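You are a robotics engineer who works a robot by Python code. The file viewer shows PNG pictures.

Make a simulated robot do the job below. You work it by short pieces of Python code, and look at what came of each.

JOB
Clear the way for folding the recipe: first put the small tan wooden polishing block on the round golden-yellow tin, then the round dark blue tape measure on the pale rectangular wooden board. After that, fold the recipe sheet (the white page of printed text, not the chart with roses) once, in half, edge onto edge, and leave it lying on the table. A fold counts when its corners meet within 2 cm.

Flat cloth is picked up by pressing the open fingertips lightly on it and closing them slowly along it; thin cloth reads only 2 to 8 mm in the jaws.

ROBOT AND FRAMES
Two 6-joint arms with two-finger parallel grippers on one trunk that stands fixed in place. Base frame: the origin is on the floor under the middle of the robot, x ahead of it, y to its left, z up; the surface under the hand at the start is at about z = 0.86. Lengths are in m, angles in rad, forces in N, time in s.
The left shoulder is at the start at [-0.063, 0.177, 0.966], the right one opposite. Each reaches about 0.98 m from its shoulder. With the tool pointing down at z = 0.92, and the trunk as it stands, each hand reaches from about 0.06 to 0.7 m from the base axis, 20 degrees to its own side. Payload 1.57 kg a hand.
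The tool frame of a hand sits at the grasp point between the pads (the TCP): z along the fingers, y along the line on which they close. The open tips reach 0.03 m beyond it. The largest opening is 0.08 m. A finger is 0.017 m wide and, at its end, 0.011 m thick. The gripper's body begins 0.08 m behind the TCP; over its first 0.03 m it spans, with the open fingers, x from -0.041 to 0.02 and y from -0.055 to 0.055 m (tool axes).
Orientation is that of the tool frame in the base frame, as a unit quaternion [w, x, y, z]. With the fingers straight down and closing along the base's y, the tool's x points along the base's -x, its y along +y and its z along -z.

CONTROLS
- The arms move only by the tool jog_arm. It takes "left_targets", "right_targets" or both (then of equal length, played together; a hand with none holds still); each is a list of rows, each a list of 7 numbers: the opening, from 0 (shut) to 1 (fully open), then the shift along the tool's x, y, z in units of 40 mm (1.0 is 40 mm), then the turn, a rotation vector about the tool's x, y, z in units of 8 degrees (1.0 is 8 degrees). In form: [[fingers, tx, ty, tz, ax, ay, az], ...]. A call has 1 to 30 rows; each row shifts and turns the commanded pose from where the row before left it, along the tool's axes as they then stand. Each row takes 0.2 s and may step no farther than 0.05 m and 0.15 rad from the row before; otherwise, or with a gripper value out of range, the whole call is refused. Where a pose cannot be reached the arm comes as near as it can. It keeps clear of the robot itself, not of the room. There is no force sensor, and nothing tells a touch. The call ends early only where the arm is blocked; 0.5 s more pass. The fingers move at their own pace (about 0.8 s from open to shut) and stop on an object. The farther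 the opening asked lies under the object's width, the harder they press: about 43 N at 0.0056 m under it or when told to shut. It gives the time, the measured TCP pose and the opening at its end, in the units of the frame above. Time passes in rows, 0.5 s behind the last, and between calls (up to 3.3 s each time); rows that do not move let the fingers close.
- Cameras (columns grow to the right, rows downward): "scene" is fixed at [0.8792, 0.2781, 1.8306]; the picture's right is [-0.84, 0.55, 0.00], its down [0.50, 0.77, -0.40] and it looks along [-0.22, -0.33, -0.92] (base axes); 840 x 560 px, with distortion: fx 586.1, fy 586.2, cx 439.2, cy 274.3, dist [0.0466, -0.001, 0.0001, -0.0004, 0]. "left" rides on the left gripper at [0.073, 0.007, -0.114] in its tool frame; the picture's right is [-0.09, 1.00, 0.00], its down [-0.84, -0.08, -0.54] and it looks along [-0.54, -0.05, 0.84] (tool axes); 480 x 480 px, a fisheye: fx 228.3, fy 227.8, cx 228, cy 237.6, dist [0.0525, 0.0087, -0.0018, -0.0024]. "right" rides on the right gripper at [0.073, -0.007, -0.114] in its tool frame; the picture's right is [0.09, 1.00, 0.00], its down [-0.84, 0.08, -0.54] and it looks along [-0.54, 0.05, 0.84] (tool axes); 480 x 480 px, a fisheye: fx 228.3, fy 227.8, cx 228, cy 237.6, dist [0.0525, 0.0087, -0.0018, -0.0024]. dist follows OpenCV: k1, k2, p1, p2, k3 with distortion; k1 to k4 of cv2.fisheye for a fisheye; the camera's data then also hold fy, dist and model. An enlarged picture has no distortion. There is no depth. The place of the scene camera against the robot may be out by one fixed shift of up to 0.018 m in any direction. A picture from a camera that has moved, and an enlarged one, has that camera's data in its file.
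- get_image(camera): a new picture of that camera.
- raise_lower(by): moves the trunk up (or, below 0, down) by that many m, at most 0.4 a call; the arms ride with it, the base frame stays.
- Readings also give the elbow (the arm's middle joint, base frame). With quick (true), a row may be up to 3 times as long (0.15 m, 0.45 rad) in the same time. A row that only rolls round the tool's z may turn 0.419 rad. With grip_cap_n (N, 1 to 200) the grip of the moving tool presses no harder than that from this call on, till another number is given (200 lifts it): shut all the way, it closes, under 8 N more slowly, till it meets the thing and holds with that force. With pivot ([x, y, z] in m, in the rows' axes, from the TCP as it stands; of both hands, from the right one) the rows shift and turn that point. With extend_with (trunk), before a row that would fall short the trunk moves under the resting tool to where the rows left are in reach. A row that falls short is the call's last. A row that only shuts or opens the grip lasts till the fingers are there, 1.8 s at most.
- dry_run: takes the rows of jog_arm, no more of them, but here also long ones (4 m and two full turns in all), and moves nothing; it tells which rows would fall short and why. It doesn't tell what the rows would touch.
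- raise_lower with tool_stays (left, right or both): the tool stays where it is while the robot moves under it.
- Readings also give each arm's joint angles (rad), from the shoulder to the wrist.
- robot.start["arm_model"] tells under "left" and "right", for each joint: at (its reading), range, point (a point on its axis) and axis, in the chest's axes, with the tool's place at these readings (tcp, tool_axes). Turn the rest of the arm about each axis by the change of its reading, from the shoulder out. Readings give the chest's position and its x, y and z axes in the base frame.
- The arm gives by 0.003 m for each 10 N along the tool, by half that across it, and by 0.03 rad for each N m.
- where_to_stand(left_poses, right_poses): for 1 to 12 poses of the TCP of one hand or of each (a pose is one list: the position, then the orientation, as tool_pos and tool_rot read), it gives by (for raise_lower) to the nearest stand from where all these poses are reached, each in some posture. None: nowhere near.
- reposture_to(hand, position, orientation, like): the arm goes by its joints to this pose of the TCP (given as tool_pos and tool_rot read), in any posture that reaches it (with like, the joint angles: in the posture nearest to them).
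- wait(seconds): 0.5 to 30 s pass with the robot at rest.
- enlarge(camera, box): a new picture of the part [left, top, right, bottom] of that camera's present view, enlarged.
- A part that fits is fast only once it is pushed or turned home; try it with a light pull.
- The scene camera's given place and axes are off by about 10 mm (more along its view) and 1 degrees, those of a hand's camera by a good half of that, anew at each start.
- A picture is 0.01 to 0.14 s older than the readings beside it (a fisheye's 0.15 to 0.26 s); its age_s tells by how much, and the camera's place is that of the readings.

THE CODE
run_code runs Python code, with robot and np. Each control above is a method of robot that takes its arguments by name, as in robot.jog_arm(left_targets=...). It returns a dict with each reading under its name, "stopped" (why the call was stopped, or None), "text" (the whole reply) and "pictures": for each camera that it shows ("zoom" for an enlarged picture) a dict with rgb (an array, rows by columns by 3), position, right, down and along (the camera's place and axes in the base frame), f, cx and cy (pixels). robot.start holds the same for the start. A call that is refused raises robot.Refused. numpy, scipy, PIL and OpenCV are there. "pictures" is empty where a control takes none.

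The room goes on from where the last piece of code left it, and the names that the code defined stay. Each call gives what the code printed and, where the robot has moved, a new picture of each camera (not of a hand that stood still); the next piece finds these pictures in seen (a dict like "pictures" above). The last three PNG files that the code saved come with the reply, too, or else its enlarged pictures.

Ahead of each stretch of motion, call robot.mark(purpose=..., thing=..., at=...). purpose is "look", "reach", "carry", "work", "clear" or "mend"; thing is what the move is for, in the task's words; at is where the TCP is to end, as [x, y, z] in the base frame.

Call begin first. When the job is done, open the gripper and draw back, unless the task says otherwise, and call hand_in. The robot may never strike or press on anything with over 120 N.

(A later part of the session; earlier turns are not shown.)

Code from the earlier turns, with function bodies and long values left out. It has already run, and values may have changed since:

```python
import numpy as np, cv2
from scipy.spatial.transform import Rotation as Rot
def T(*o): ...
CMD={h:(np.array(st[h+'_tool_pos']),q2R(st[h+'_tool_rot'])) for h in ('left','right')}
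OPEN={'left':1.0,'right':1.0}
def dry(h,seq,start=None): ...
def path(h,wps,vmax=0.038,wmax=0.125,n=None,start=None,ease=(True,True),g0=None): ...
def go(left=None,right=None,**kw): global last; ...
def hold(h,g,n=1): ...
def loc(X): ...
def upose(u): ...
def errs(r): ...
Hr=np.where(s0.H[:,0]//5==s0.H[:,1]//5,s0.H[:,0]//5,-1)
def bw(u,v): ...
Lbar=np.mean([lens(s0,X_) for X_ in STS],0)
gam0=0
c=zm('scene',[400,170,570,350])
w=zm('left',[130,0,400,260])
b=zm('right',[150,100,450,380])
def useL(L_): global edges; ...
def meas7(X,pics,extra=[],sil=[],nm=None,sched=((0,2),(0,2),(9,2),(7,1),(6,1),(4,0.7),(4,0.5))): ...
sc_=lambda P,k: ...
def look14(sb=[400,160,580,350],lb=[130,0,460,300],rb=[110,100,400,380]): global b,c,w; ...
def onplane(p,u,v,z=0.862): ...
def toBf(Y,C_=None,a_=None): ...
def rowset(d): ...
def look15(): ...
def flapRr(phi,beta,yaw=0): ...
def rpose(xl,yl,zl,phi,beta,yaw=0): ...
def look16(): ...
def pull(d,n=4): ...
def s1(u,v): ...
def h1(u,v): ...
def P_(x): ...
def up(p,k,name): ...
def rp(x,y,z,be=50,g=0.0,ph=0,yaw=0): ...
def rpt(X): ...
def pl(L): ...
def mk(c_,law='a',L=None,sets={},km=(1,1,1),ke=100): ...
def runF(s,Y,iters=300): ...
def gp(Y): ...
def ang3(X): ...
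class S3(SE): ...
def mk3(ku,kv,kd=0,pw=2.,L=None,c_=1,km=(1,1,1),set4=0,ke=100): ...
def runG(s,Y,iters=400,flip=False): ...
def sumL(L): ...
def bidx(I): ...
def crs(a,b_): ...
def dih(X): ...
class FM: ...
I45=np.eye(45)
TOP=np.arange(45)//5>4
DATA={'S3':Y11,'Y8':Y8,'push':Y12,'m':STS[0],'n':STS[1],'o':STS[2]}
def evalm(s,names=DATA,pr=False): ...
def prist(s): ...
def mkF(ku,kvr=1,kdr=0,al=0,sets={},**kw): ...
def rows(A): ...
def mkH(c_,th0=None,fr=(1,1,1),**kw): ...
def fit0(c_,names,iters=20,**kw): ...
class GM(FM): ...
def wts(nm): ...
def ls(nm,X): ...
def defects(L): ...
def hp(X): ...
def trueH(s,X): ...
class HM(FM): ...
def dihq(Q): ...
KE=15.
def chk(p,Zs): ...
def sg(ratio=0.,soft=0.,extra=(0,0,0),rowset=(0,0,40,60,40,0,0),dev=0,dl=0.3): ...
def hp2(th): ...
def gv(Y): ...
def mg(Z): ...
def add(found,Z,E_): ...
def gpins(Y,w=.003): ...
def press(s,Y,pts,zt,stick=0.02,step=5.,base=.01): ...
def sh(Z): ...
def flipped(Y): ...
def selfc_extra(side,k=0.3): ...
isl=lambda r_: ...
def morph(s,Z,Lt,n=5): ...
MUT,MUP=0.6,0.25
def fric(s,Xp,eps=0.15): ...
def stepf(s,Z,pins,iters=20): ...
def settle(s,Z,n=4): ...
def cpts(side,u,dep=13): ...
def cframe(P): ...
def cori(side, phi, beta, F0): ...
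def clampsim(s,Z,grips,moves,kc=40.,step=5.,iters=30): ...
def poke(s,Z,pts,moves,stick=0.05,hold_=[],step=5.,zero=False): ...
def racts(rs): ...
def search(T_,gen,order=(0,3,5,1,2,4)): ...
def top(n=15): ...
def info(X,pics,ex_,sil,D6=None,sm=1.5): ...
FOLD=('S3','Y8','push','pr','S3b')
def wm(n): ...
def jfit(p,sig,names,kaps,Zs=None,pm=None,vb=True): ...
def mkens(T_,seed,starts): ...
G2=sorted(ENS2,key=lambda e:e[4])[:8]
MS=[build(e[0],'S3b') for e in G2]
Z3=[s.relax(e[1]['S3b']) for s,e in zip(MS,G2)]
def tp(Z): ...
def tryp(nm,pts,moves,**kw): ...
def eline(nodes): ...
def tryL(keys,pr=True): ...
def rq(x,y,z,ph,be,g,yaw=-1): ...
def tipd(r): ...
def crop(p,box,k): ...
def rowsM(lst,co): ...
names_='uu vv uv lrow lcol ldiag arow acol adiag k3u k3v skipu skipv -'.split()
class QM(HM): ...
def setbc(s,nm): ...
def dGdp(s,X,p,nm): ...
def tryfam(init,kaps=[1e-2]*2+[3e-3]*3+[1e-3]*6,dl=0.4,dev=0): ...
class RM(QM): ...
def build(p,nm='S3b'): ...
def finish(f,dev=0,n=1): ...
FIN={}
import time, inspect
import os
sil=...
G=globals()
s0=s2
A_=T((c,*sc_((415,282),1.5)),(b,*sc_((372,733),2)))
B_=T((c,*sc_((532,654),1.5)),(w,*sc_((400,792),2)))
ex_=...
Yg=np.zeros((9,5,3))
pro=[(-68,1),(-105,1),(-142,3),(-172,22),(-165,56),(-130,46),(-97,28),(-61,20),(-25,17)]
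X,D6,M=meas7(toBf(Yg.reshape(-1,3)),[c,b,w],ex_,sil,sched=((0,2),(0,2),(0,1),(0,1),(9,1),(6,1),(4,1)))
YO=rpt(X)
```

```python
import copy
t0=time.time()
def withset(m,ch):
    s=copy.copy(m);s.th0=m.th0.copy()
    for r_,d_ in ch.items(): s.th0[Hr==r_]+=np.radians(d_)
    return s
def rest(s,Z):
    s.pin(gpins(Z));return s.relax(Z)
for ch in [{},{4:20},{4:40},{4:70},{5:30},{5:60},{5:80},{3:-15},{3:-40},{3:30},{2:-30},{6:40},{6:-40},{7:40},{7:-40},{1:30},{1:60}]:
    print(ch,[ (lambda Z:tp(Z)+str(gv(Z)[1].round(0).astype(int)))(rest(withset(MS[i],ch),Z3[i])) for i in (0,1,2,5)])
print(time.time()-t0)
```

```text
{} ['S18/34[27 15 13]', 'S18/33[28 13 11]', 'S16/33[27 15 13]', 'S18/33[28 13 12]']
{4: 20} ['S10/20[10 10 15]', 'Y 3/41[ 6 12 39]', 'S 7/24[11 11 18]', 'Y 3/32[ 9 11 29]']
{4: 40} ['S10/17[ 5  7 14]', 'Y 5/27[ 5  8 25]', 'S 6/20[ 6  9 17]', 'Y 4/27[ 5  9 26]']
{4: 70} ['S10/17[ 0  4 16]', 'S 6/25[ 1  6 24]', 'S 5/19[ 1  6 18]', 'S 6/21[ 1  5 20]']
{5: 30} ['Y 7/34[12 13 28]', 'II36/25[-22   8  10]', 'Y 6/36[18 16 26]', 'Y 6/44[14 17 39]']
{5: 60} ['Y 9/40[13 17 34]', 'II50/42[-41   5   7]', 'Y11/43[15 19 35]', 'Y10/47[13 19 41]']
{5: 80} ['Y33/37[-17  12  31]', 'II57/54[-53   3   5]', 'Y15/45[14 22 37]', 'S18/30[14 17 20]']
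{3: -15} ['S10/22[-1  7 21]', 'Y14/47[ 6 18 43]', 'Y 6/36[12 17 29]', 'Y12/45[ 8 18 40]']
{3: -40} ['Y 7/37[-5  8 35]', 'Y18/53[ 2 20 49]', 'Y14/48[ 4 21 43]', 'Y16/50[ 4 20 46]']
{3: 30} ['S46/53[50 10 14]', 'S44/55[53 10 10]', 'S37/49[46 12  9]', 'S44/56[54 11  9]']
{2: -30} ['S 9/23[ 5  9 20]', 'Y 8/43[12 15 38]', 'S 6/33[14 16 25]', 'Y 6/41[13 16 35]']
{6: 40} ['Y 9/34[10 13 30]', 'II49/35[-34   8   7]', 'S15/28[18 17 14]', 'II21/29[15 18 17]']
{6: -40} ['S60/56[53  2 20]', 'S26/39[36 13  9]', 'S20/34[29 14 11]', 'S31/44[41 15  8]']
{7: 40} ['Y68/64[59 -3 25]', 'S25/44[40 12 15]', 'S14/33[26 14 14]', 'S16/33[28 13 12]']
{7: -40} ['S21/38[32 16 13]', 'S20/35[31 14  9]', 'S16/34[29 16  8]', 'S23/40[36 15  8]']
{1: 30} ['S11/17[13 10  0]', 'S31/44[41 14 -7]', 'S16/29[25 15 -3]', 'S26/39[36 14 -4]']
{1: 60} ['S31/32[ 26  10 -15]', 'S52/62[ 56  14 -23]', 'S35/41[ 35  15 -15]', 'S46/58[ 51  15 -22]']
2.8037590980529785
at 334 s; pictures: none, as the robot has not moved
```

```python
np.set_printoptions(precision=1)
L0_=np.linalg.norm(s0.U[s0.E[:,0]]-s0.U[s0.E[:,1]],axis=1)
d_=Lbar-L0_
A_r=np.zeros((9,4));A_c=np.zeros((8,5));A_d=np.zeros((8,4))
for (i,j),x in zip(np.sort(s0.E,1),d_):
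    if j-i==1: A_r[i//5,i%5]=x
    elif j-i==5: A_c[i//5,i%5]=x
    else: A_d[i//5,min(i%5,j%5)]=x
print(A_r);print(A_c);print(A_d)
for k in DATA: print(k);print(DATA[k][:,2].reshape(9,5).T.round(0))
```

```text
[[ 0.  -0.4 -0.7 -0.1]
 [-0.2 -0.4 -0.9  0.2]
 [-0.5 -0.1 -0.6 -0.1]
 [-0.3 -0.4 -0.6  0.1]
 [-0.6 -0.7 -0.  -0. ]
 [-1.9 -1.3 -1.1 -0.2]
 [-2.4 -2.1 -1.6 -0.1]
 [-1.2 -0.6  0.3 -0.1]
 [-0.2  0.2  0.1 -0.3]]
[[-0.4 -0.2 -0.3 -0.3 -0.2]
 [-0.  -0.3 -0.1 -0.2 -0.3]
 [ 0.  -0.3 -0.3 -0.3 -0.1]
 [-0.6 -1.4 -0.6  0.3 -0.2]
 [-1.3 -0.5 -2.3  0.  -0.1]
 [-0.1 -0.4  0.4  0.8  0. ]
 [-0.2  0.   0.1 -0.3 -0.3]
 [ 0.1  0.1 -0.4 -0.3 -0.4]]
[[-0.4 -0.6 -0.5 -0.2]
 [-0.3 -0.3 -0.7 -0.5]
 [-0.3 -0.5 -0.6 -0.6]
 [-0.5 -0.9 -0.3 -0.3]
 [-1.5 -1.3 -1.2  0.1]
 [-1.3 -2.5 -1.3 -0. ]
 [-0.8 -3.6  0.1  0.1]
 [ 0.1 -0.7  0.2  0.3]]
S3
[[ 2.  2.  2.  6. 41. 43. 31. 25.  5.]
 [ 1.  1.  4.  6. 40. 43. 24. 11.  6.]
 [ 1.  1.  1.  7. 42. 33. 21. 29. 27.]
 [ 1.  1.  1.  7. 44. 36. 15. 10.  6.]
 [ 1.  2.  1.  9. 47. 36. 15.  4. 10.]]
Y8
[[ 3.  1.  2.  5. 29. 47. 29. 19.  4.]
 [ 1.  1.  1.  6. 27. 44. 26. 13.  3.]
 [ 1.  1.  1.  5. 28. 37. 31. 37. 35.]
 [ 1.  1.  1.  5. 31. 28. 30. 35. 32.]
 [ 1.  1.  2.  6. 36. 37. 37. 34. 46.]]
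push
[[ 1.  1.  1.  5. 29. 37. 32. 29. 17.]
 [ 3.  1.  1.  4. 27. 35. 24. 16. 12.]
 [ 7.  2.  1.  4. 30. 25. 21. 31. 32.]
 [ 9.  6.  1.  5. 35. 21. 11.  7.  7.]
 [ 1.  2.  4.  7. 41. 32. 17.  4. 13.]]
m
[[  1.   1.   2.   6.   9.  12.  20.  16.  13.]
 [  6.   9.  13.   7.   3.   3.  14.   7.   0.]
 [ 12.  16.   7.   3.   2.   6.   0. -18. -28.]
 [ 17.  17.  13.   4.   3.   9.  -2. -22. -35.]
 [ 13.  16.  16.  11.   8.   9.  -4. -23. -40.]]
n
[[  4.   3.   3.   4.  10.  16.  25.  12.  -6.]
 [  1.   1.   1.   1.   2.   4.  17.   3.  -9.]
 [  2.   4.   1.   1.   2.   8.   5. -19. -33.]
 [  3.   4.   1.   1.   2.  12.  -1. -25. -42.]
 [  2.   5.   7.   9.  12.   9.  -7. -28. -49.]]
o
[[  2.   1.   1.   2.   8.  16.  29.  24.  14.]
 [  1.   1.   1.   1.   2.   5.  20.  18.  15.]
 [  1.   4.   1.   1.   2.   8.   9.  -5. -10.]
 [  3.   4.   2.   1.   2.  15.  10.  -5. -14.]
 [  3.   5.   6.   8.  12.  17.  11.  -3.  -9.]]
pr
[[ 8.  9. 12. 18. 37. 37. 26. 23. 14.]
 [ 4.  6.  7.  9. 18. 25. 11.  7. 11.]
 [ 3.  4.  3.  3.  6.  6. 11. 28. 36.]
 [ 3.  3.  3.  3.  4.  1.  6. 18. 27.]
 [ 1.  2.  3.  2.  3. 10.  6.  8. 30.]]
S3b
[[ 1.  1.  1.  6. 41. 41. 29. 23.  4.]
 [ 7.  2.  1.  6. 39. 41. 22. 10.  3.]
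 [ 5.  3.  1.  6. 41. 31. 26. 29. 25.]
 [ 7.  5.  2.  7. 43. 26. 15.  9.  7.]
 [ 1.  3.  3.  9. 46. 36. 17.  5. 12.]]
K
[[ 4.  3.  6. 33. 68. 57. 38. 45. 48.]
 [ 2.  1.  6. 34. 66. 45. 45. 35. 28.]
 [ 1.  1.  6. 35. 64. 44. 38. 44. 41.]
 [ 1.  2.  5. 37. 61. 37. 24. 16. 10.]
 [ 1.  2.  3. 38. 54. 52. 42. 22. 19.]]
at 334 s; pictures: none, as the robot has not moved
```

```python
t0=time.time()
ZII=rest(withset(MS[1],{5:30}),Z3[1]);print(ZII.reshape(9,15).round(0))
II={}
for i in range(8):
    Z=rest(withset(MS[i],{5:50,6:40}),ZII);out=[]
    for d5,d6 in [(50,20),(50,0),(30,0),(15,0),(0,0)]:
        s=withset(MS[i],{5:d5,6:d6});Z=rest(s,Z);out.append(tp(Z)+str(np.r_[gv(Z)].round(0).astype(int)))
    e2=s.En;II[i]=Z;rest(s,Z3[i]);print(i,out,'dE %.2f'%(e2-s.En))
print(time.time()-t0)
```

```text
[[ -25.   -0.    1.  -28.  -53.    1.  -32. -105.    1.  -35. -156.    4.  -39. -208.    1.]
 [ -62.    2.    1.  -65.  -50.    2.  -69. -102.    2.  -72. -154.    5.  -76. -206.    1.]
 [ -99.    4.    1. -102.  -48.    6. -106. -100.    0. -109. -152.    1. -112. -204.    1.]
 [-136.    6.    1. -139.  -46.    5. -143.  -97.   -0. -146. -149.    1. -149. -202.    1.]
 [-171.    9.   10. -174.  -43.    9. -179.  -95.   10. -182. -147.   11. -183. -200.   16.]
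 [-154.    6.   41. -158.  -44.   41. -158.  -95.   38. -158. -146.   40. -158. -198.   44.]
 [-119.    4.   54. -122.  -46.   49. -121.  -96.   44. -121. -146.   48. -122. -199.   50.]
 [ -85.    5.   40.  -92.  -44.   28.  -85.  -95.   34.  -87. -147.   33.  -93. -199.   27.]
 [ -57.    8.   15.  -65.  -42.    3.  -59.  -95.    8.  -61. -147.    7.  -61. -199.   10.]]
0 ['S34/28[-33   5   9 -13   8  23]', 'Y22/36[-21   3   6  -1  11  35]', 'Y12/38[-9  5  7 10 12 35]', 'Y11/39[-7  5  8 11 12 35]', 'Y 7/41[-2  3  5 14 12 37]'] dE -0.07
1 ['II53/46[-51   4  13 -45   5   7]', 'II45/36[-42   5  14 -35   6   8]', 'II36/25[-33   6  14 -22   8  10]', 'II29/17[-24   7  15 -13   8   8]', 'II27/14[-21   9  15  -7  10   6]'] dE -9.61
2 ['II52/44[-51   4  12 -43   5   9]', 'II48/38[-46   4  13 -36   6  12]', 'II32/21[-29   4  14 -18   7   9]', 'II25/15[-20   6  14  -8   8   9]', 'II24/13[-16   9  15   0  12   6]'] dE -3.65
3 ['II48/43[-46   2  13 -43   4   7]', 'II41/34[-38   3  15 -32   5   9]', 'II30/21[-26   4  14 -17   7  10]', 'II23/15[-17   7  14  -5   9  11]', 'II23/14[-16   7  14  -4  10   9]'] dE -8.49
4 ['II64/53[-62   6  14 -53   7   3]', 'II55/44[-53   7  16 -43   8   3]', 'II36/24[-31   7  16 -23   8   3]', 'II26/13[-19   9  16  -8  10   3]', 'II26/12[-18   9  16  -6  10   3]'] dE -11.48
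5 ['II56/51[-54   3  13 -51   5   3]', 'II48/41[-46   4  15 -40   6   4]', 'II37/27[-34   5  15 -26   7   5]', 'II29/18[-24   6  15 -15   8   5]', 'II26/14[-19   8  15  -9  10   4]'] dE -9.02
6 ['II57/48[-56   6  12 -47   7   6]', 'II49/38[-46   6  14 -36   8   8]', 'II30/19[-26   7  13 -15   9   8]', 'II26/15[-21   8  14 -10  10   7]', 'II26/14[-20   9  14  -8  10   6]'] dE -11.46
7 ['II41/33[-39   4  12 -32   6   7]', 'II34/24[-30   5  14 -22   7   8]', 'II23/14[-17   7  14  -6   8   9]', 'II22/13[-15   7  14  -3   9   8]', 'II22/12[-15   8  14  -3  10   7]'] dE -10.00
0.8952291011810303
at 334 s; pictures: none, as the robot has not moved
```

```python
print(os.cpu_count(), gam0)
print(DATA['K'].reshape(9,15).round(0))
```

```text
2 0
[[ -60.  -12.    4.  -69.  -63.    2.  -79. -114.    1.  -87. -165.    1.  -98. -217.    1.]
 [ -96.   -5.    3. -105.  -56.    1. -115. -108.    1. -123. -158.    2. -134. -210.    2.]
 [-132.    2.    6. -141.  -49.    6. -151. -101.    6. -159. -151.    5. -169. -202.    3.]
 [-157.    6.   33. -165.  -45.   34. -172.  -97.   35. -177. -149.   37. -180. -201.   38.]
 [-146.    5.   68. -150.  -46.   66. -149.  -98.   64. -148. -150.   61. -147. -203.   54.]
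 [-112.    4.   57. -120.  -45.   45. -120.  -96.   44. -119. -148.   37. -111. -197.   52.]
 [ -80.    3.   38.  -84.  -46.   45.  -83.  -97.   38.  -84. -146.   24.  -76. -194.   42.]
 [ -44.    3.   45.  -48.  -47.   35.  -46.  -98.   44.  -48. -142.   16.  -45. -194.   22.]
 [  -7.    0.   48.  -12.  -47.   28.  -10.  -98.   41.  -12. -140.   10.   -8. -192.   19.]]
at 334 s; pictures: none, as the robot has not moved
```

```python
t0=time.time()
ZO=[]
for m_ in MS:
    m_.pin(gpins(YO,.05)+[(bw(u,v),bw(u,v)@YO,[.05,.003,.1]) for u,v in ((226,8),(208,202))]);Z=m_.relax(YO);ZO.append(Z);print(gp(Z),np.sqrt(((Z-YO)**2).sum(1).mean()).round(1),'| released',tp(settle(m_,Z)))
print(time.time()-t0)
def trial(g,mv,idx=range(8),Z0=None,**k):
    out=[]
    for i in idx:
        try: Z,o=clampsim(MS[i],(Z0 or ZO)[i],g,mv,iters=15,step=7,**k);out.append((Z,o))
        except Exception as e: out.append((ZO[i],[]))
    return out
t0=time.time()
for g,mv in [([('L',226),('R',208)],[[(-60,0,25,0,20),(-60,0,20,10,20)]]),
             ([('L',241),('R',241)],[[(-55,0,22,-25,15),(-55,0,22,-35,15)]]),
             ([('L',241),('R',241)],[[(-55,0,22,-45,15),(-55,0,22,-45,15)]]),
             ([('L',226),('R',226)],[[(-70,0,25,-20,15),(-70,0,25,-20,15)]])]:
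    print([tp(Z) for Z,o in trial(g,mv)],round(time.time()-t0))
```

```text
B-C [37.  5.  3.] 38 A-D [48. 16. 18.] 53 5.7 | released S37/48
B-C [37.  4.  5.] 38 A-D [48. 14. 12.] 52 5.6 | released S30/42
B-C [35.  3.  1.] 35 A-D [46. 15. 12.] 50 4.7 | released S20/35
B-C [37.  5.  7.] 38 A-D [46. 13.  8.] 49 5.1 | released S22/37
B-C [38.  5.  3.] 38 A-D [49. 14. 12.] 53 4.8 | released S33/47
B-C [38.  5.  6.] 39 A-D [48. 14.  9.] 51 5.2 | released S28/42
B-C [37.  5.  3.] 37 A-D [49. 14. 12.] 52 4.9 | released S31/45
B-C [37.  4.  5.] 38 A-D [48. 13. 11.] 51 4.1 | released S36/48
0.8745009899139404
['S10/25', 'Y 9/43', 'S13/32', 'Y 6/44', 'Y 7/39', 'Y 7/41', 'Y 8/42', 'Y 7/41'] 2
['S14/31', 'II26/14', 'S15/33', 'Y 6/44', 'II26/12', 'II25/13', 'Y 8/42', 'II23/12'] 5
['S21/36', 'S20/34', 'S18/35', 'S20/34', 'S26/40', 'S26/39', 'Y 6/41', 'S21/36'] 8
['S15/31', 'Y 5/44', 'S13/32', 'Y 5/43', 'Y 5/39', 'Y 4/41', 'Y 7/42', 'Y 5/41'] 10
at 334 s; pictures: none, as the robot has not moved
```

```python
rs_=np.random.RandomState(5);RS=[]
lo=np.array([215,208,-85,-12,5,-10,-55,-55,0,15,-2]);hi=np.array([268,262,-25,12,45,10,0,0,45,45,10])
def mkm(x):
    uL,uR,dx,ddx,dz,ddz,pL,pR,bL,bR,sq=x
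    return [('L',uL),('R',uR)],[[(dx+ddx/2,-sq,dz+ddz/2,pL,bL),(dx-ddx/2,sq,dz-ddz/2+(0.4*(uR-208)-8),pR,bR)]]
def run(T_,gen,order=(2,6,3,0,1,4,5,7)):
    t0=time.time();n=0
    while time.time()-t0<T_:
        x=gen();g,mv=mkm(x);res_=[];n+=1
        for k,i in enumerate(order):
            res_.append(tp(trial(g,mv,[i])[0][0]))
            if k==2 and not any(r_[:2]=='II' for r_ in res_): break
        RS.append((sum(r_[:2]=='II' for r_ in res_),x,res_))
    print(n)
run(230,lambda:lo+(hi-lo)*rs_.rand(len(lo)))
for n_,x,r_ in sorted(RS,key=lambda a:-a[0])[:25]: print(n_,x.round(0),r_)
```

```text
204
8 [257. 247. -46.   6.  37.  -1. -28. -50.  17.  42.   1.] ['II14/33', 'II14/29', 'II39/24', 'II39/23', 'II16/28', 'II37/15', 'II16/28', 'II39/25']
8 [263. 233. -72.  -2.  28.   8.  -5. -24.  36.  31.  -1.] ['II14/33', 'II14/29', 'II39/23', 'II13/32', 'II17/28', 'II43/21', 'II16/28', 'II39/24']
8 [247. 236. -84.  -8.   8.  -4. -37. -42.  41.  37.  -2.] ['II15/32', 'II14/29', 'II13/28', 'II62/76', 'II17/28', 'II16/25', 'II16/27', 'II12/29']
8 [261. 252. -83.  -5.  14.  -2.  -3. -12.  24.  45.  -1.] ['II15/33', 'II14/29', 'II12/28', 'II13/32', 'II17/28', 'II16/25', 'II16/28', 'II12/29']
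8 [238. 251. -55.   9.   7.  -6. -53. -49.  15.  34.  -2.] ['II14/33', 'II14/29', 'II13/28', 'II13/30', 'II17/28', 'II16/25', 'II16/28', 'II12/29']
8 [257. 253. -60.   3.  15.   6. -35. -27.  17.  45.  -2.] ['II14/33', 'II14/29', 'II12/28', 'II13/32', 'II17/28', 'II16/25', 'II16/27', 'II12/29']
7 [259. 254. -47.  -6.  21.  -3. -45. -51.  28.  29.  -1.] ['S17/34', 'II14/29', 'II39/24', 'II13/29', 'II17/28', 'II37/15', 'II16/27', 'II39/25']
7 [228. 246. -79.  11.  26.  -2. -12.  -4.  31.  19.  -2.] ['II23/13', 'II25/14', 'II23/14', 'Y62/80', 'II27/14', 'II26/12', 'II25/14', 'II22/12']
7 [222. 258. -59. -11.  27.   0. -28. -49.  45.  36.   0.] ['S17/33', 'II14/29', 'II39/24', 'II12/29', 'II16/28', 'II37/15', 'II16/28', 'II40/25']
6 [215. 233. -26.  -2.  38.   1. -13. -28.   1.  18.  -1.] ['S14/32', 'II25/14', 'II21/14', 'S15/31', 'II26/14', 'II26/12', 'II25/13', 'II21/12']
6 [244. 253. -54.   1.  26.   6. -29. -44.  30.  42.  -0.] ['S 9/31', 'Y 7/42', 'II39/23', 'II13/32', 'II27/14', 'II37/14', 'II16/28', 'II39/25']
5 [228. 260. -47.   8.  28.   3. -10.  -4.  41.  40.  -1.] ['S 9/31', 'Y 7/42', 'II39/23', 'S13/29', 'II20/24', 'II37/15', 'II26/13', 'II39/25']
5 [258. 243. -73.  11.  20.   8. -27. -18.  40.  17.   2.] ['S14/32', 'Y 6/41', 'II21/14', 'S14/30', 'II26/14', 'II26/12', 'II26/13', 'II21/12']
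5 [261. 244. -74.  -8.  15.  -1.  -3. -12.  13.  29.  -1.] ['S13/32', 'Y 8/42', 'II13/28', 'S12/28', 'II29/14', 'II16/25', 'II28/14', 'II12/29']
5 [266. 217. -56. -10.  18.  -8. -13. -23.  32.  31.  -2.] ['S15/33', 'Y 8/42', 'II39/24', 'S12/28', 'II28/14', 'II37/15', 'II16/27', 'II12/29']
5 [266. 211. -70.   8.   9.  -1. -39. -34.  21.  27.  -1.] ['S 8/31', 'Y 8/42', 'II13/28', 'S12/28', 'II26/14', 'II26/13', 'II27/15', 'II12/28']
5 [246. 256. -32.  10.  32.   6. -29. -11.  44.  30.  -1.] ['S15/32', 'Y 7/41', 'II39/24', 'S14/29', 'II17/28', 'II15/25', 'II16/28', 'II12/29']
5 [223. 235. -70.   7.  22.  -3. -11.  -3.   9.  22.  -1.] ['S13/32', 'Y 7/42', 'II22/14', 'S12/28', 'II26/14', 'II26/12', 'II26/13', 'II23/12']
4 [255. 252. -73.   6.  31.  10. -34. -13.  38.  26.   1.] ['S15/33', 'Y 7/41', 'II39/24', 'S15/31', 'II16/28', 'II37/15', 'Y 5/41', 'II39/25']
4 [256. 247. -46.   2.   8.   0. -22. -21.  40.  25.   1.] ['S 8/31', 'Y 8/42', 'II12/29', 'S11/27', 'Y 9/43', 'II15/25', 'II25/13', 'II12/29']
4 [251. 253. -48.   3.  42.  -6.  -9. -21.  39.  44.   1.] ['S16/33', 'Y 7/41', 'II39/23', 'S13/28', 'S31/41', 'II37/15', 'II26/14', 'II39/25']
4 [242. 247. -54.  -3.  32.  -4. -19. -11.  36.  22.   4.] ['S 9/31', 'Y 7/42', 'II23/14', 'S10/24', 'S29/51', 'II26/12', 'II26/13', 'II21/12']
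4 [260. 251. -71.  10.  38.   7. -19. -13.  34.  19.   2.] ['S16/33', 'Y 7/41', 'II22/14', 'S16/32', 'II27/14', 'II26/12', 'II26/14', 'Y 6/41']
3 [223. 256. -41.  -0.  31.   0. -46. -20.  44.  38.   0.] ['S16/33', 'Y 6/41', 'II12/29', 'S17/33', 'S18/32', 'II15/25', 'S18/33', 'II12/29']
3 [262. 258. -42.  -2.  28.  -2. -51. -19.  18.  16.  -1.] ['S17/34', 'Y 7/42', 'II22/14', 'S21/36', 'II27/14', 'S23/37', 'S21/36', 'II21/12']
at 334 s; pictures: none, as the robot has not moved
```

```python
top_=sorted(RS,key=lambda a:-a[0])
for x,i in [(top_[0][1],6),(top_[0][1],3),(top_[7][1],6),(top_[11][1],1)]:
    g,mv=mkm(x);Z,o=trial(g,mv,[i])[0];print(tp(Z),gp(Z));print(np.c_[Z[:,2].reshape(9,5)[3:].T,Z[:,0].reshape(9,5)[3:].T-Z[0,0]].round(0))
    s=MS[i];Zr=rest(s,Z);print('frictionless',gp(Zr),s.En)
```

```text
II14/29 B-C [-8.  8.  8.] 14 A-D [ 7. 12. 25.] 29
[[   1.   22.   38.   38.   13.    9. -111. -141. -109.  -71.  -44.   -7.]
 [   1.   21.   38.   33.   16.   14. -114. -144. -112.  -76.  -43.   -6.]
 [   0.   24.   29.   26.    7.    3. -119. -147. -113.  -75.  -43.   -7.]
 [   2.   27.   31.   34.   13.   10. -121. -149. -112.  -74.  -44.   -7.]
 [   4.   34.   41.   40.   21.   26. -125. -148. -111.  -74.  -43.   -8.]]
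frictionless B-C [-8.  8.  8.] 14 A-D [ 7. 12. 25.] 29 67.66360891122265
II39/24 B-C [ 2.  2. 39.] 39 A-D [ 7. 13. 19.] 24
[[   1.   23.   40.   45.   44.   39. -111. -139. -109.  -72.  -35.    2.]
 [   1.   22.   43.   40.   28.   12. -113. -142. -112.  -76.  -41.   -7.]
 [   1.   24.   35.   35.   14.    2. -117. -145. -112.  -74.  -43.   -9.]
 [   1.   28.   34.   39.   16.    6. -120. -147. -110.  -72.  -43.   -8.]
 [   2.   33.   42.   42.   21.   20. -124. -145. -109.  -72.  -42.   -6.]]
frictionless B-C [ 2.  2. 39.] 39 A-D [ 6. 13. 19.] 23 61.1747494281916
II25/14 B-C [-19.   8.  14.] 25 A-D [-8. 10.  6.] 14
[[   1.   19.   44.   54.   39.   15. -111. -143. -117.  -81.  -47.  -19.]
 [   1.   18.   43.   48.   28.    3. -113. -144. -118.  -82.  -52.  -24.]
 [  -0.   20.   36.   42.   33.    5. -115. -147. -116.  -78.  -43.  -19.]
 [   1.   21.   36.   47.   32.    6. -116. -148. -113.  -77.  -43.  -16.]
 [   3.   27.   44.   47.   25.    7. -118. -146. -113.  -76.  -47.  -16.]]
frictionless B-C [-20.   9.  14.] 26 A-D [-8. 10.  6.] 14 62.621670072239894
II20/24 B-C [-2.  9. 18.] 20 A-D [12. 13. 16.] 24
[[   1.   26.   36.   45.   22.   19. -111. -137. -103.  -67.  -39.   -2.]
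 [   1.   25.   26.   36.   19.   19. -111. -138. -101.  -67.  -34.    3.]
 [   1.   30.   30.   26.    7.    3. -112. -135. -101.  -63.  -31.    5.]
 [   3.   32.   30.   29.    8.    3. -111. -133.  -96.  -58.  -28.    8.]
 [   4.   37.   39.   33.   12.   17. -110. -127.  -90.  -54.  -24.   11.]]
frictionless B-C [-2.  9. 18.] 20 A-D [12. 13. 16.] 24 63.04683980013779
at 334 s; pictures: none, as the robot has not moved
```

```python
print(MS[0].fl.reshape(9,5).T,TOP.reshape(9,5).T*1)
```

```text
[[1.  1.  1.  1.  1.  2.8 2.8 2.8 2.8]
 [1.  1.  1.  1.  1.  2.8 2.8 2.8 2.8]
 [1.  1.  1.  1.  1.  2.8 2.8 2.8 2.8]
 [1.  1.  1.  1.  1.  2.8 2.8 2.8 2.8]
 [1.  1.  1.  1.  1.  2.8 2.8 2.8 2.8]] [[0 0 0 0 0 1 1 1 1]
 [0 0 0 0 0 1 1 1 1]
 [0 0 0 0 0 1 1 1 1]
 [0 0 0 0 0 1 1 1 1]
 [0 0 0 0 0 1 1 1 1]]
at 334 s; pictures: none, as the robot has not moved
```

```python
t0=time.time();FL={}
def gvf(Y):
    e2=Y[40]-Y[44];e2=Y[0]-Y[4];e2[2]=0;e2/=np.linalg.norm(e2);e1=(Y[0]+Y[4]-Y[10]-Y[14]);e1[2]=0;e1-=e2*(e1@e2);e1/=np.linalg.norm(e1);Q=np.array([e1,e2,[0,0,1]]);return Q@(Y[0]-Y[40]),Q@(Y[4]-Y[44])
for i in range(8):
    for nm_,Zs in (('S',Z3[i]),('II',II[i])):
        s=copy.copy(MS[i]);s.fl=np.ones(45);Z=flipped(Zs);s.pin([(I45[40],Z[40],[.003,.003,0]),(I45[44],Z[44],[.003,0,0])]);s.extra=selfc_extra(1)
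        try:
            Z=s.relax(Z,iters=300,maxstep=1.5);FL[i,nm_]=Z;a_,b_=gvf(Z);print(i,nm_,a_.round(0),round(np.linalg.norm(a_)),b_.round(0),round(np.linalg.norm(b_)),'front z low',Z[40:,2].round(0),'top',Z[:5,2].round(0),'loop',Z[:,2].max().round(0),s.it)
        except Exception as e: print(i,e)
print(time.time()-t0)
```

```text
0 S [-13.  -5.   7.] 15 [-22. -16.  21.] 35 front z low [18. 27.  1. 13.  1.] top [24. 24. 22. 17. 22.] loop 46.0 34
0 II [-0. -9. 13.] 16 [-19. -17.  30.] 40 front z low [26. 35. 10.  8.  1.] top [39. 36. 28. 25. 31.] loop 50.0 29
1 S [-22.  -2.  -4.] 22 [-33. -13.  24.] 43 front z low [24. 34.  3. 11.  1.] top [20. 28. 24. 20. 25.] loop 48.0 28
1 II [13. -7. 15.] 22 [ -5. -12.   7.] 15 front z low [13. 29. 11.  9.  1.] top [28. 25. 20.  9.  8.] loop 53.0 34
2 S [-18.  -3.  -1.] 19 [-29. -15.  18.] 37 front z low [19. 30.  1. 13.  1.] top [18. 26. 23. 16. 19.] loop 44.0 19
2 II [ 8. -6.  6.] 12 [-10. -11.   8.] 17 front z low [19. 31. 12.  9.  3.] top [24. 30. 23. 12. 11.] loop 51.0 34
3 S [-16.  -4.   6.] 18 [-27. -15.  19.] 36 front z low [18. 30.  1.  9.  1.] top [24. 25. 20. 14. 19.] loop 50.0 24
3 II [11. -7. 22.] 26 [ -4. -12.  23.] 26 front z low [14. 30. 14.  9.  4.] top [36. 28. 23. 20. 26.] loop 53.0 40
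4 S [-13.  -4.   2.] 14 [-24. -15.  23.] 36 front z low [23. 31.  1. 11.  1.] top [25. 28. 27. 22. 24.] loop 47.0 33
4 II [11. -8.  9.] 16 [ -6. -11.   5.] 13 front z low [12. 28. 13.  9.  3.] top [21. 25. 20. 10.  8.] loop 56.0 21
5 S [-25.  -2.  -4.] 26 [-35. -14.  27.] 46 front z low [22. 32.  2. 10.  1.] top [18. 26. 22. 20. 28.] loop 50.0 26
5 II [10. -6. 16.] 20 [ -5. -12.  10.] 17 front z low [14. 30. 11.  9.  5.] top [30. 27. 23. 13. 15.] loop 51.0 44
6 S [-16.  -6.  -1.] 17 [-27. -16.  20.] 37 front z low [19. 30.  2.  9.  1.] top [18. 25. 19. 15. 20.] loop 48.0 45
6 II [20. -9.  6.] 23 [  5. -12.  10.] 16 front z low [ 9. 23. 13.  8.  3.] top [15. 15. 14.  9. 13.] loop 61.0 16
7 S [-11.  -4.   7.] 13 [-20. -13.  17.] 29 front z low [19. 27.  0. 12.  6.] top [26. 25. 21. 17. 22.] loop 44.0 30
7 II [17. -8. 16.] 25 [ -2. -12.  10.] 15 front z low [12. 26. 12.  8.  4.] top [28. 22. 16.  9. 13.] loop 59.0 19
1.3759303092956543
at 334 s; pictures: none, as the robot has not moved
```

```python
def clamp2(s,Z,grips,moves,kc=40.,kroll=None,step=7.,iters=15,rel=True):
    """moves: per stage, per grip: (x,y_shift,z,pitch,roll) with x,z absolute (clamp centre), y relative"""
    W=[np.array([bw(*q) for q in cpts(*g)]) for g in grips];F=[cframe(w@Z) for w in W];loc_=[(w@Z-o)@R for w,(o,R) in zip(W,F)];cur=list(F);out=[]
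    for st in moves:
        tg=[(np.array([m[0],F[i][0][1]+m[1],m[2]]),cori(grips[i][0],m[3],m[4],F[i][1])) for i,m in enumerate(st)];rv=[Rot.from_matrix(t[1]@c_[1].T).as_rotvec() for t,c_ in zip(tg,cur)]
        n=int(max(2,max(np.linalg.norm(t[0]-c_[0])/step for t,c_ in zip(tg,cur)),max(np.linalg.norm(r_) for r_ in rv)/0.08))
        for a in np.linspace(0,1,n+1)[1:]:
            pins=[]
            for i in range(len(grips)):
                o=cur[i][0]+a*(tg[i][0]-cur[i][0]);R=Rot.from_rotvec(a*rv[i]).as_matrix()@cur[i][1];pins+=[(w_,o+R@l,[kc,kroll or kc,kc]) for w_,l in zip(W[i],loc_[i])]
            Z=stepf(s,Z,pins,iters)
        Z=stepf(s,Z,pins,iters);cur=tg;out.append(Z)
    if not rel: return Z,out
    for k in (3,0.5,0.1,0.02,0.004,0.001): Z=stepf(s,Z,[(w_,p_,[k]*3) for w_,p_,_ in pins],iters)
    return settle(s,Z),out
def sub(Z):
    b_,a_=gv(Z);return Z[42,2]<14 and a_[2]<15 and b_[2]<22 and abs(b_[0])<40
lo=np.array([222,225,-170,-15,35,-25,-35,-45,5,10,-8]);hi=np.array([232,258,-125,25,70,5,10,0,35,35,2])
def mk2(x):
    uL,uR,xl,dxr,zl,dzr,pL,pR,bL,bR,sq=x
    return [('L',uL),('R',uR)],[[(xl,-sq,zl,pL,bL),(xl+dxr+(uR-uL)*0.9,sq,zl+dzr,pR,bR)]]
R2=[]
def run2(T_,gen,order=(2,6,3,1,0,4,5,7)):
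    t0=time.time();n=0
    while time.time()-t0<T_:
        x=gen();g,mv=mk2(x);res_=[];sc=0;n+=1
        for k,i in enumerate(order):
            try: Z,o=clamp2(MS[i],ZO[i],g,mv,kroll=0.3);res_.append(tp(Z));sc+=sub(Z)
            except Exception as e: res_.append('err')
            if k==2 and sc==0: break
        R2.append((sc,x,res_))
    print(n)
run2(270,lambda:lo+(hi-lo)*rs_.rand(len(lo)))
for n_,x,r_ in sorted(R2,key=lambda a:-a[0])[:25]: print(n_,x.round(0),r_)
```

```text
189
7 [ 232.  233. -153.   -1.   56.    4.  -30.  -36.   17.   17.   -4.] ['II22/14', 'II26/14', 'II22/14', 'II27/14', 'Y 8/41', 'II26/12', 'II25/13', 'II22/12']
7 [ 225.  244. -155.   -9.   64.   -9.  -32.  -39.   18.   10.   -6.] ['II22/14', 'II25/14', 'II21/14', 'II26/14', 'S18/33', 'II25/12', 'II25/13', 'II21/12']
7 [ 228.  236. -168.    9.   54.   -1.  -14.  -17.   15.   11.   -7.] ['II23/13', 'II26/14', 'II23/14', 'II28/14', 'Y 7/41', 'II26/13', 'II26/14', 'II22/12']
7 [ 225.  238. -154.    1.   53.   -1.    3.  -20.   15.   11.   -8.] ['II22/14', 'II25/14', 'II21/14', 'II27/14', 'Y 8/40', 'II26/13', 'II25/13', 'II21/12']
7 [ 225.  227. -134.   24.   61.  -23.    3.  -12.   33.   11.   -5.] ['II23/14', 'II25/14', 'II22/14', 'II26/14', 'S12/28', 'II26/12', 'II26/13', 'II21/12']
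7 [ 224.  226. -137.   21.   47.    4.  -27.  -27.    7.   14.   -5.] ['II22/14', 'II25/14', 'II21/14', 'II26/14', 'Y17/51', 'II25/12', 'II25/13', 'II21/12']
7 [ 226.  248. -142.   24.   54.   -1.   -8.  -27.   12.   12.   -6.] ['II22/14', 'II25/14', 'II22/14', 'II26/14', 'S16/32', 'II26/12', 'II25/13', 'II21/12']
7 [ 232.  236. -146.   -4.   46.    4.  -29.  -23.   14.   20.   -7.] ['II22/14', 'II26/14', 'II23/14', 'II28/14', 'S10/24', 'II26/13', 'II26/14', 'II22/12']
7 [ 229.  254. -138.   10.   50.    2.  -29.  -41.   29.   21.   -5.] ['II22/14', 'II25/14', 'II22/14', 'II26/14', 'S10/24', 'II26/12', 'II25/13', 'II21/12']
6 [ 229.  247. -149.   18.   59.    5.  -19.  -40.   12.   20.   -3.] ['S15/33', 'II25/14', 'II22/14', 'II27/14', 'S16/32', 'II26/12', 'II26/13', 'II22/12']
6 [ 229.  232. -143.    8.   44.    4.  -32.  -10.   30.   33.   -6.] ['S13/32', 'II25/14', 'II21/14', 'II26/14', 'S13/29', 'II26/12', 'II25/13', 'II21/12']
6 [ 226.  227. -135.   11.   64.   -9.   -9.  -12.    8.   11.   -4.] ['II22/14', 'Y 7/42', 'II22/14', 'II26/14', 'S15/31', 'II26/12', 'II25/13', 'II22/12']
6 [ 228.  226. -136.   -9.   64.  -24.    8.  -38.   15.   25.   -7.] ['II22/14', 'II25/14', 'S13/31', 'II22/12', 'S17/33', 'II25/12', 'II25/13', 'II21/12']
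6 [ 223.  234. -159.    4.   47.    3.   -9.  -10.   19.   20.   -5.] ['S13/32', 'II25/14', 'II21/14', 'II26/14', 'S13/29', 'II26/12', 'II25/13', 'II21/12']
6 [ 229.  257. -151.   18.   48.    4.  -21.  -31.    7.   23.   -5.] ['S14/32', 'II25/14', 'II22/14', 'II27/14', 'S15/31', 'II26/12', 'II26/13', 'II21/12']
6 [ 226.  242. -168.   -0.   64.   -6.  -30.  -24.   25.   23.   -6.] ['S17/33', 'II26/14', 'II21/14', 'II26/14', 'S19/35', 'II26/12', 'II25/13', 'II21/12']
6 [ 226.  250. -133.  -13.   69.   -4.  -29.   -8.   18.   11.   -4.] ['S15/32', 'II25/14', 'II22/14', 'II26/14', 'S16/32', 'II26/12', 'II26/13', 'II21/12']
6 [ 226.  253. -129.  -14.   59.    3.  -28.   -0.   14.   20.   -4.] ['S15/32', 'II25/14', 'II22/14', 'II26/14', 'S16/32', 'II26/12', 'II26/13', 'II21/12']
6 [ 225.  248. -157.  -15.   65.    0.  -33.  -25.    7.   28.   -6.] ['S17/33', 'II25/14', 'II22/14', 'II26/14', 'S12/28', 'II26/12', 'II26/13', 'II21/12']
6 [ 231.  233. -130.  -14.   66.  -17.    3.   -2.   29.   12.   -3.] ['S 9/31', 'II26/14', 'II23/14', 'II22/12', 'S10/24', 'II26/13', 'II22/12', 'II22/12']
6 [ 226.  239. -130.    5.   59.  -23.  -22.  -26.   26.   11.   -7.] ['II22/14', 'Y 6/41', 'II21/14', 'II26/14', 'S14/31', 'II26/12', 'II25/13', 'II21/12']
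6 [ 232.  248. -128.   21.   64.   -1.  -30.  -15.    8.   29.   -4.] ['S15/33', 'II25/14', 'II22/14', 'II26/14', 'S15/31', 'II26/12', 'II26/13', 'II21/12']
6 [ 226.  229. -127.  -11.   35.    5.  -21.  -19.   27.   13.   -7.] ['Y 4/41', 'II25/14', 'II21/14', 'II26/14', 'Y11/47', 'II25/12', 'II25/13', 'II21/12']
6 [ 228.  255. -141.   -9.   50.   -2.  -27.  -23.   10.   20.   -7.] ['S14/32', 'II25/14', 'II22/14', 'II27/14', 'S13/29', 'II26/12', 'II26/13', 'II21/12']
6 [ 230.  255. -149.   23.   47.   -7.  -26.  -42.   21.   12.   -2.] ['S14/32', 'II26/14', 'II23/14', 'II26/14', 'S13/28', 'II26/12', 'II25/13', 'II22/12']
at 334 s; pictures: none, as the robot has not moved
```

```python
print(OPEN,loc(CMD['left'][0]),loc(CMD['right'][0]))
u0=(-95,-14,35.5,-14,20,10);u1=(-123,-14,42,-14,17,10)
print(np.abs(upose(u0)[0]-CMD['left'][0]).max())
sq_=hold('left',0.0,1)+path('left',[(*upose(u1),0.0)],n=7,g0=0.0)
print(dry('left',sq_))
```

```text
{'left': 0.44, 'right': 0.42} [-97.5  14.2  45.5] [-100.9 -208.1   43.2]
0.0
{'stopped': None, 'text': 'every row is in reach', 'every row is in reach': '', 'pictures': {}}
at 334 s; pictures: scene
```

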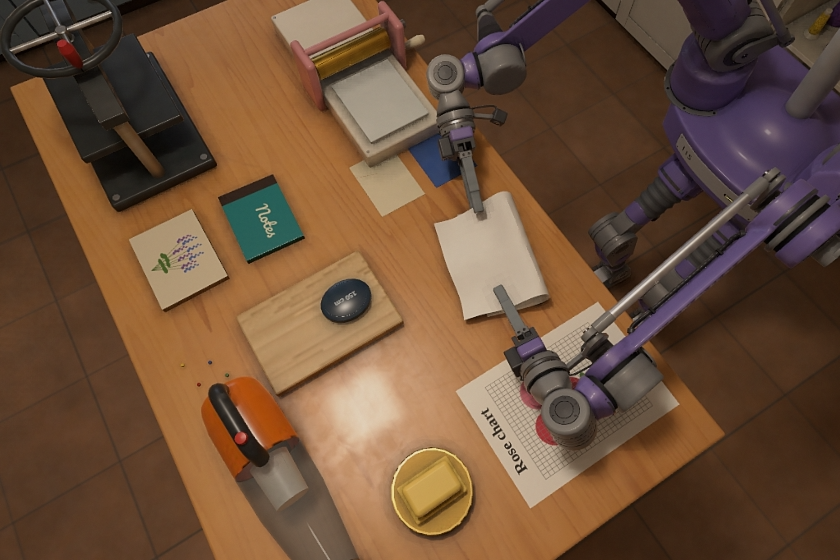

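```python
for zl,pl_,rl in [(48,-14,10),(40,-5,10),(36,0,5),(48,0,10)]:
  print(zl,pl_,rl)
  for i in (1,2,3,6):
    Z,o=clamp2(MS[i],ZO[i],[('L',226)],[[(-123,0,zl,pl_,rl)]],rel=False);print('  C',Z[0].round(0),'D',Z[4].round(0),'right v5..8',Z[[29,34,39,44]][:,[0,2]].round(0).tolist(),gp(Z))
```

```text
48 -14 10
  C [-66.   6.   2.] D [ -69. -202.    1.] right v5..8 [[-152.0, 37.0], [-117.0, 24.0], [-83.0, 11.0], [-47.0, 17.0]] B-C [ 6.  7. 18.] 20 A-D [22. 17. 17.] 32
  C [-64.   6.   4.] D [ -69. -202.    2.] right v5..8 [[-153.0, 35.0], [-120.0, 19.0], [-86.0, 7.0], [-50.0, 13.0]] B-C [ 6.  5. 17.] 19 A-D [18. 17. 11.] 28
  C [-66.   6.   1.] D [ -68. -202.    1.] right v5..8 [[-150.0, 36.0], [-116.0, 25.0], [-81.0, 13.0], [-45.0, 19.0]] B-C [ 6.  7. 18.] 20 A-D [22. 17. 18.] 34
  C [-65.   6.   2.] D [ -70. -202.    1.] right v5..8 [[-152.0, 37.0], [-117.0, 23.0], [-82.0, 12.0], [-47.0, 18.0]] B-C [ 6.  8. 17.] 20 A-D [22. 17. 17.] 33
40 -5 10
  C [-67.   6.   3.] D [ -68. -202.    1.] right v5..8 [[-147.0, 31.0], [-114.0, 15.0], [-79.0, 3.0], [-44.0, 10.0]] B-C [11.  6. 22.] 26 A-D [24. 17.  9.] 30
  C [-66.   6.   5.] D [ -67. -202.    2.] right v5..8 [[-148.0, 32.0], [-116.0, 15.0], [-81.0, 3.0], [-46.0, 11.0]] B-C [11.  5. 21.] 24 A-D [21. 16.  8.] 28
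  C [-67.   6.   1.] D [ -68. -202.    1.] right v5..8 [[-146.0, 31.0], [-113.0, 14.0], [-79.0, 3.0], [-43.0, 9.0]] B-C [11.  6. 25.] 28 A-D [24. 17.  8.] 31
  C [-66.   6.   3.] D [ -68. -202.    1.] right v5..8 [[-147.0, 30.0], [-114.0, 13.0], [-79.0, 3.0], [-44.0, 10.0]] B-C [11.  7. 22.] 26 A-D [24. 17.  9.] 31
36 0 5
  C [-67.   6.   3.] D [ -68. -202.    1.] right v5..8 [[-148.0, 30.0], [-115.0, 14.0], [-80.0, 3.0], [-45.0, 12.0]] B-C [12.  6. 24.] 28 A-D [23. 15. 11.] 30
  C [-66.   6.   5.] D [ -67. -202.    3.] right v5..8 [[-149.0, 32.0], [-116.0, 16.0], [-81.0, 5.0], [-46.0, 16.0]] B-C [12.  4. 23.] 26 A-D [21. 15. 13.] 29
  C [-67.   6.   1.] D [ -68. -202.    1.] right v5..8 [[-147.0, 31.0], [-115.0, 14.0], [-80.0, 3.0], [-45.0, 11.0]] B-C [12.  6. 27.] 30 A-D [23. 15. 10.] 29
  C [-67.   6.   3.] D [ -68. -202.    1.] right v5..8 [[-148.0, 30.0], [-115.0, 12.0], [-80.0, 3.0], [-45.0, 12.0]] B-C [12.  7. 24.] 28 A-D [23. 15. 11.] 30
48 0 10
  C [-67.   6.   3.] D [ -68. -202.    1.] right v5..8 [[-146.0, 31.0], [-113.0, 14.0], [-79.0, 3.0], [-44.0, 11.0]] B-C [12.  7. 35.] 38 A-D [24. 18. 10.] 32
  C [-66.   6.   5.] D [ -67. -202.    2.] right v5..8 [[-147.0, 33.0], [-114.0, 17.0], [-80.0, 7.0], [-45.0, 17.0]] B-C [12.  5. 35.] 37 A-D [22. 17. 15.] 32
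  C [-67.   6.   1.] D [ -67. -202.    1.] right v5..8 [[-145.0, 32.0], [-112.0, 15.0], [-78.0, 4.0], [-43.0, 13.0]] B-C [12.  7. 38.] 40 A-D [25. 18. 12.] 33
  C [-67.   6.   4.] D [ -68. -202.    1.] right v5..8 [[-146.0, 32.0], [-113.0, 15.0], [-78.0, 6.0], [-43.0, 16.0]] B-C [12.  8. 35.] 38 A-D [25. 18. 15.] 34
at 334 s; pictures: none, as the robot has not moved
```

```python
robot.mark(purpose='mend',thing='recipe sheet',at=[float(v) for v in upose(u1)[0]])
r=go(left=sq_);errs(r)
look14(sb=[380,150,600,370],lb=[100,40,400,340],rb=[80,60,380,360])
up(c,1.5,'c.png');up(w,2,'l.png');up(b,2,'r.png')
```

```text
left [0.6 0.1 0.9] err mm [-1.8  0.8  1.8] rot deg [ 0.  -0.3 -0.1] w 0.0018
right [ 0.5 -0.2  0.9] err mm [0.7 0.4 1.4] rot deg [-0.2  0.1  0.1] w 0.0339
stopped: None clock 336.3 chest [-0.0922, -0.0008, 0.9697]
left [-1.8  0.8  1.8] [ 0.1 -5.4 -1.2] 0.0018
right [0.7 0.4 1.4] [-4.   1.2  1.3] 0.0339
at 336 s; pictures: scene, left, c.png, l.png, r.png
```

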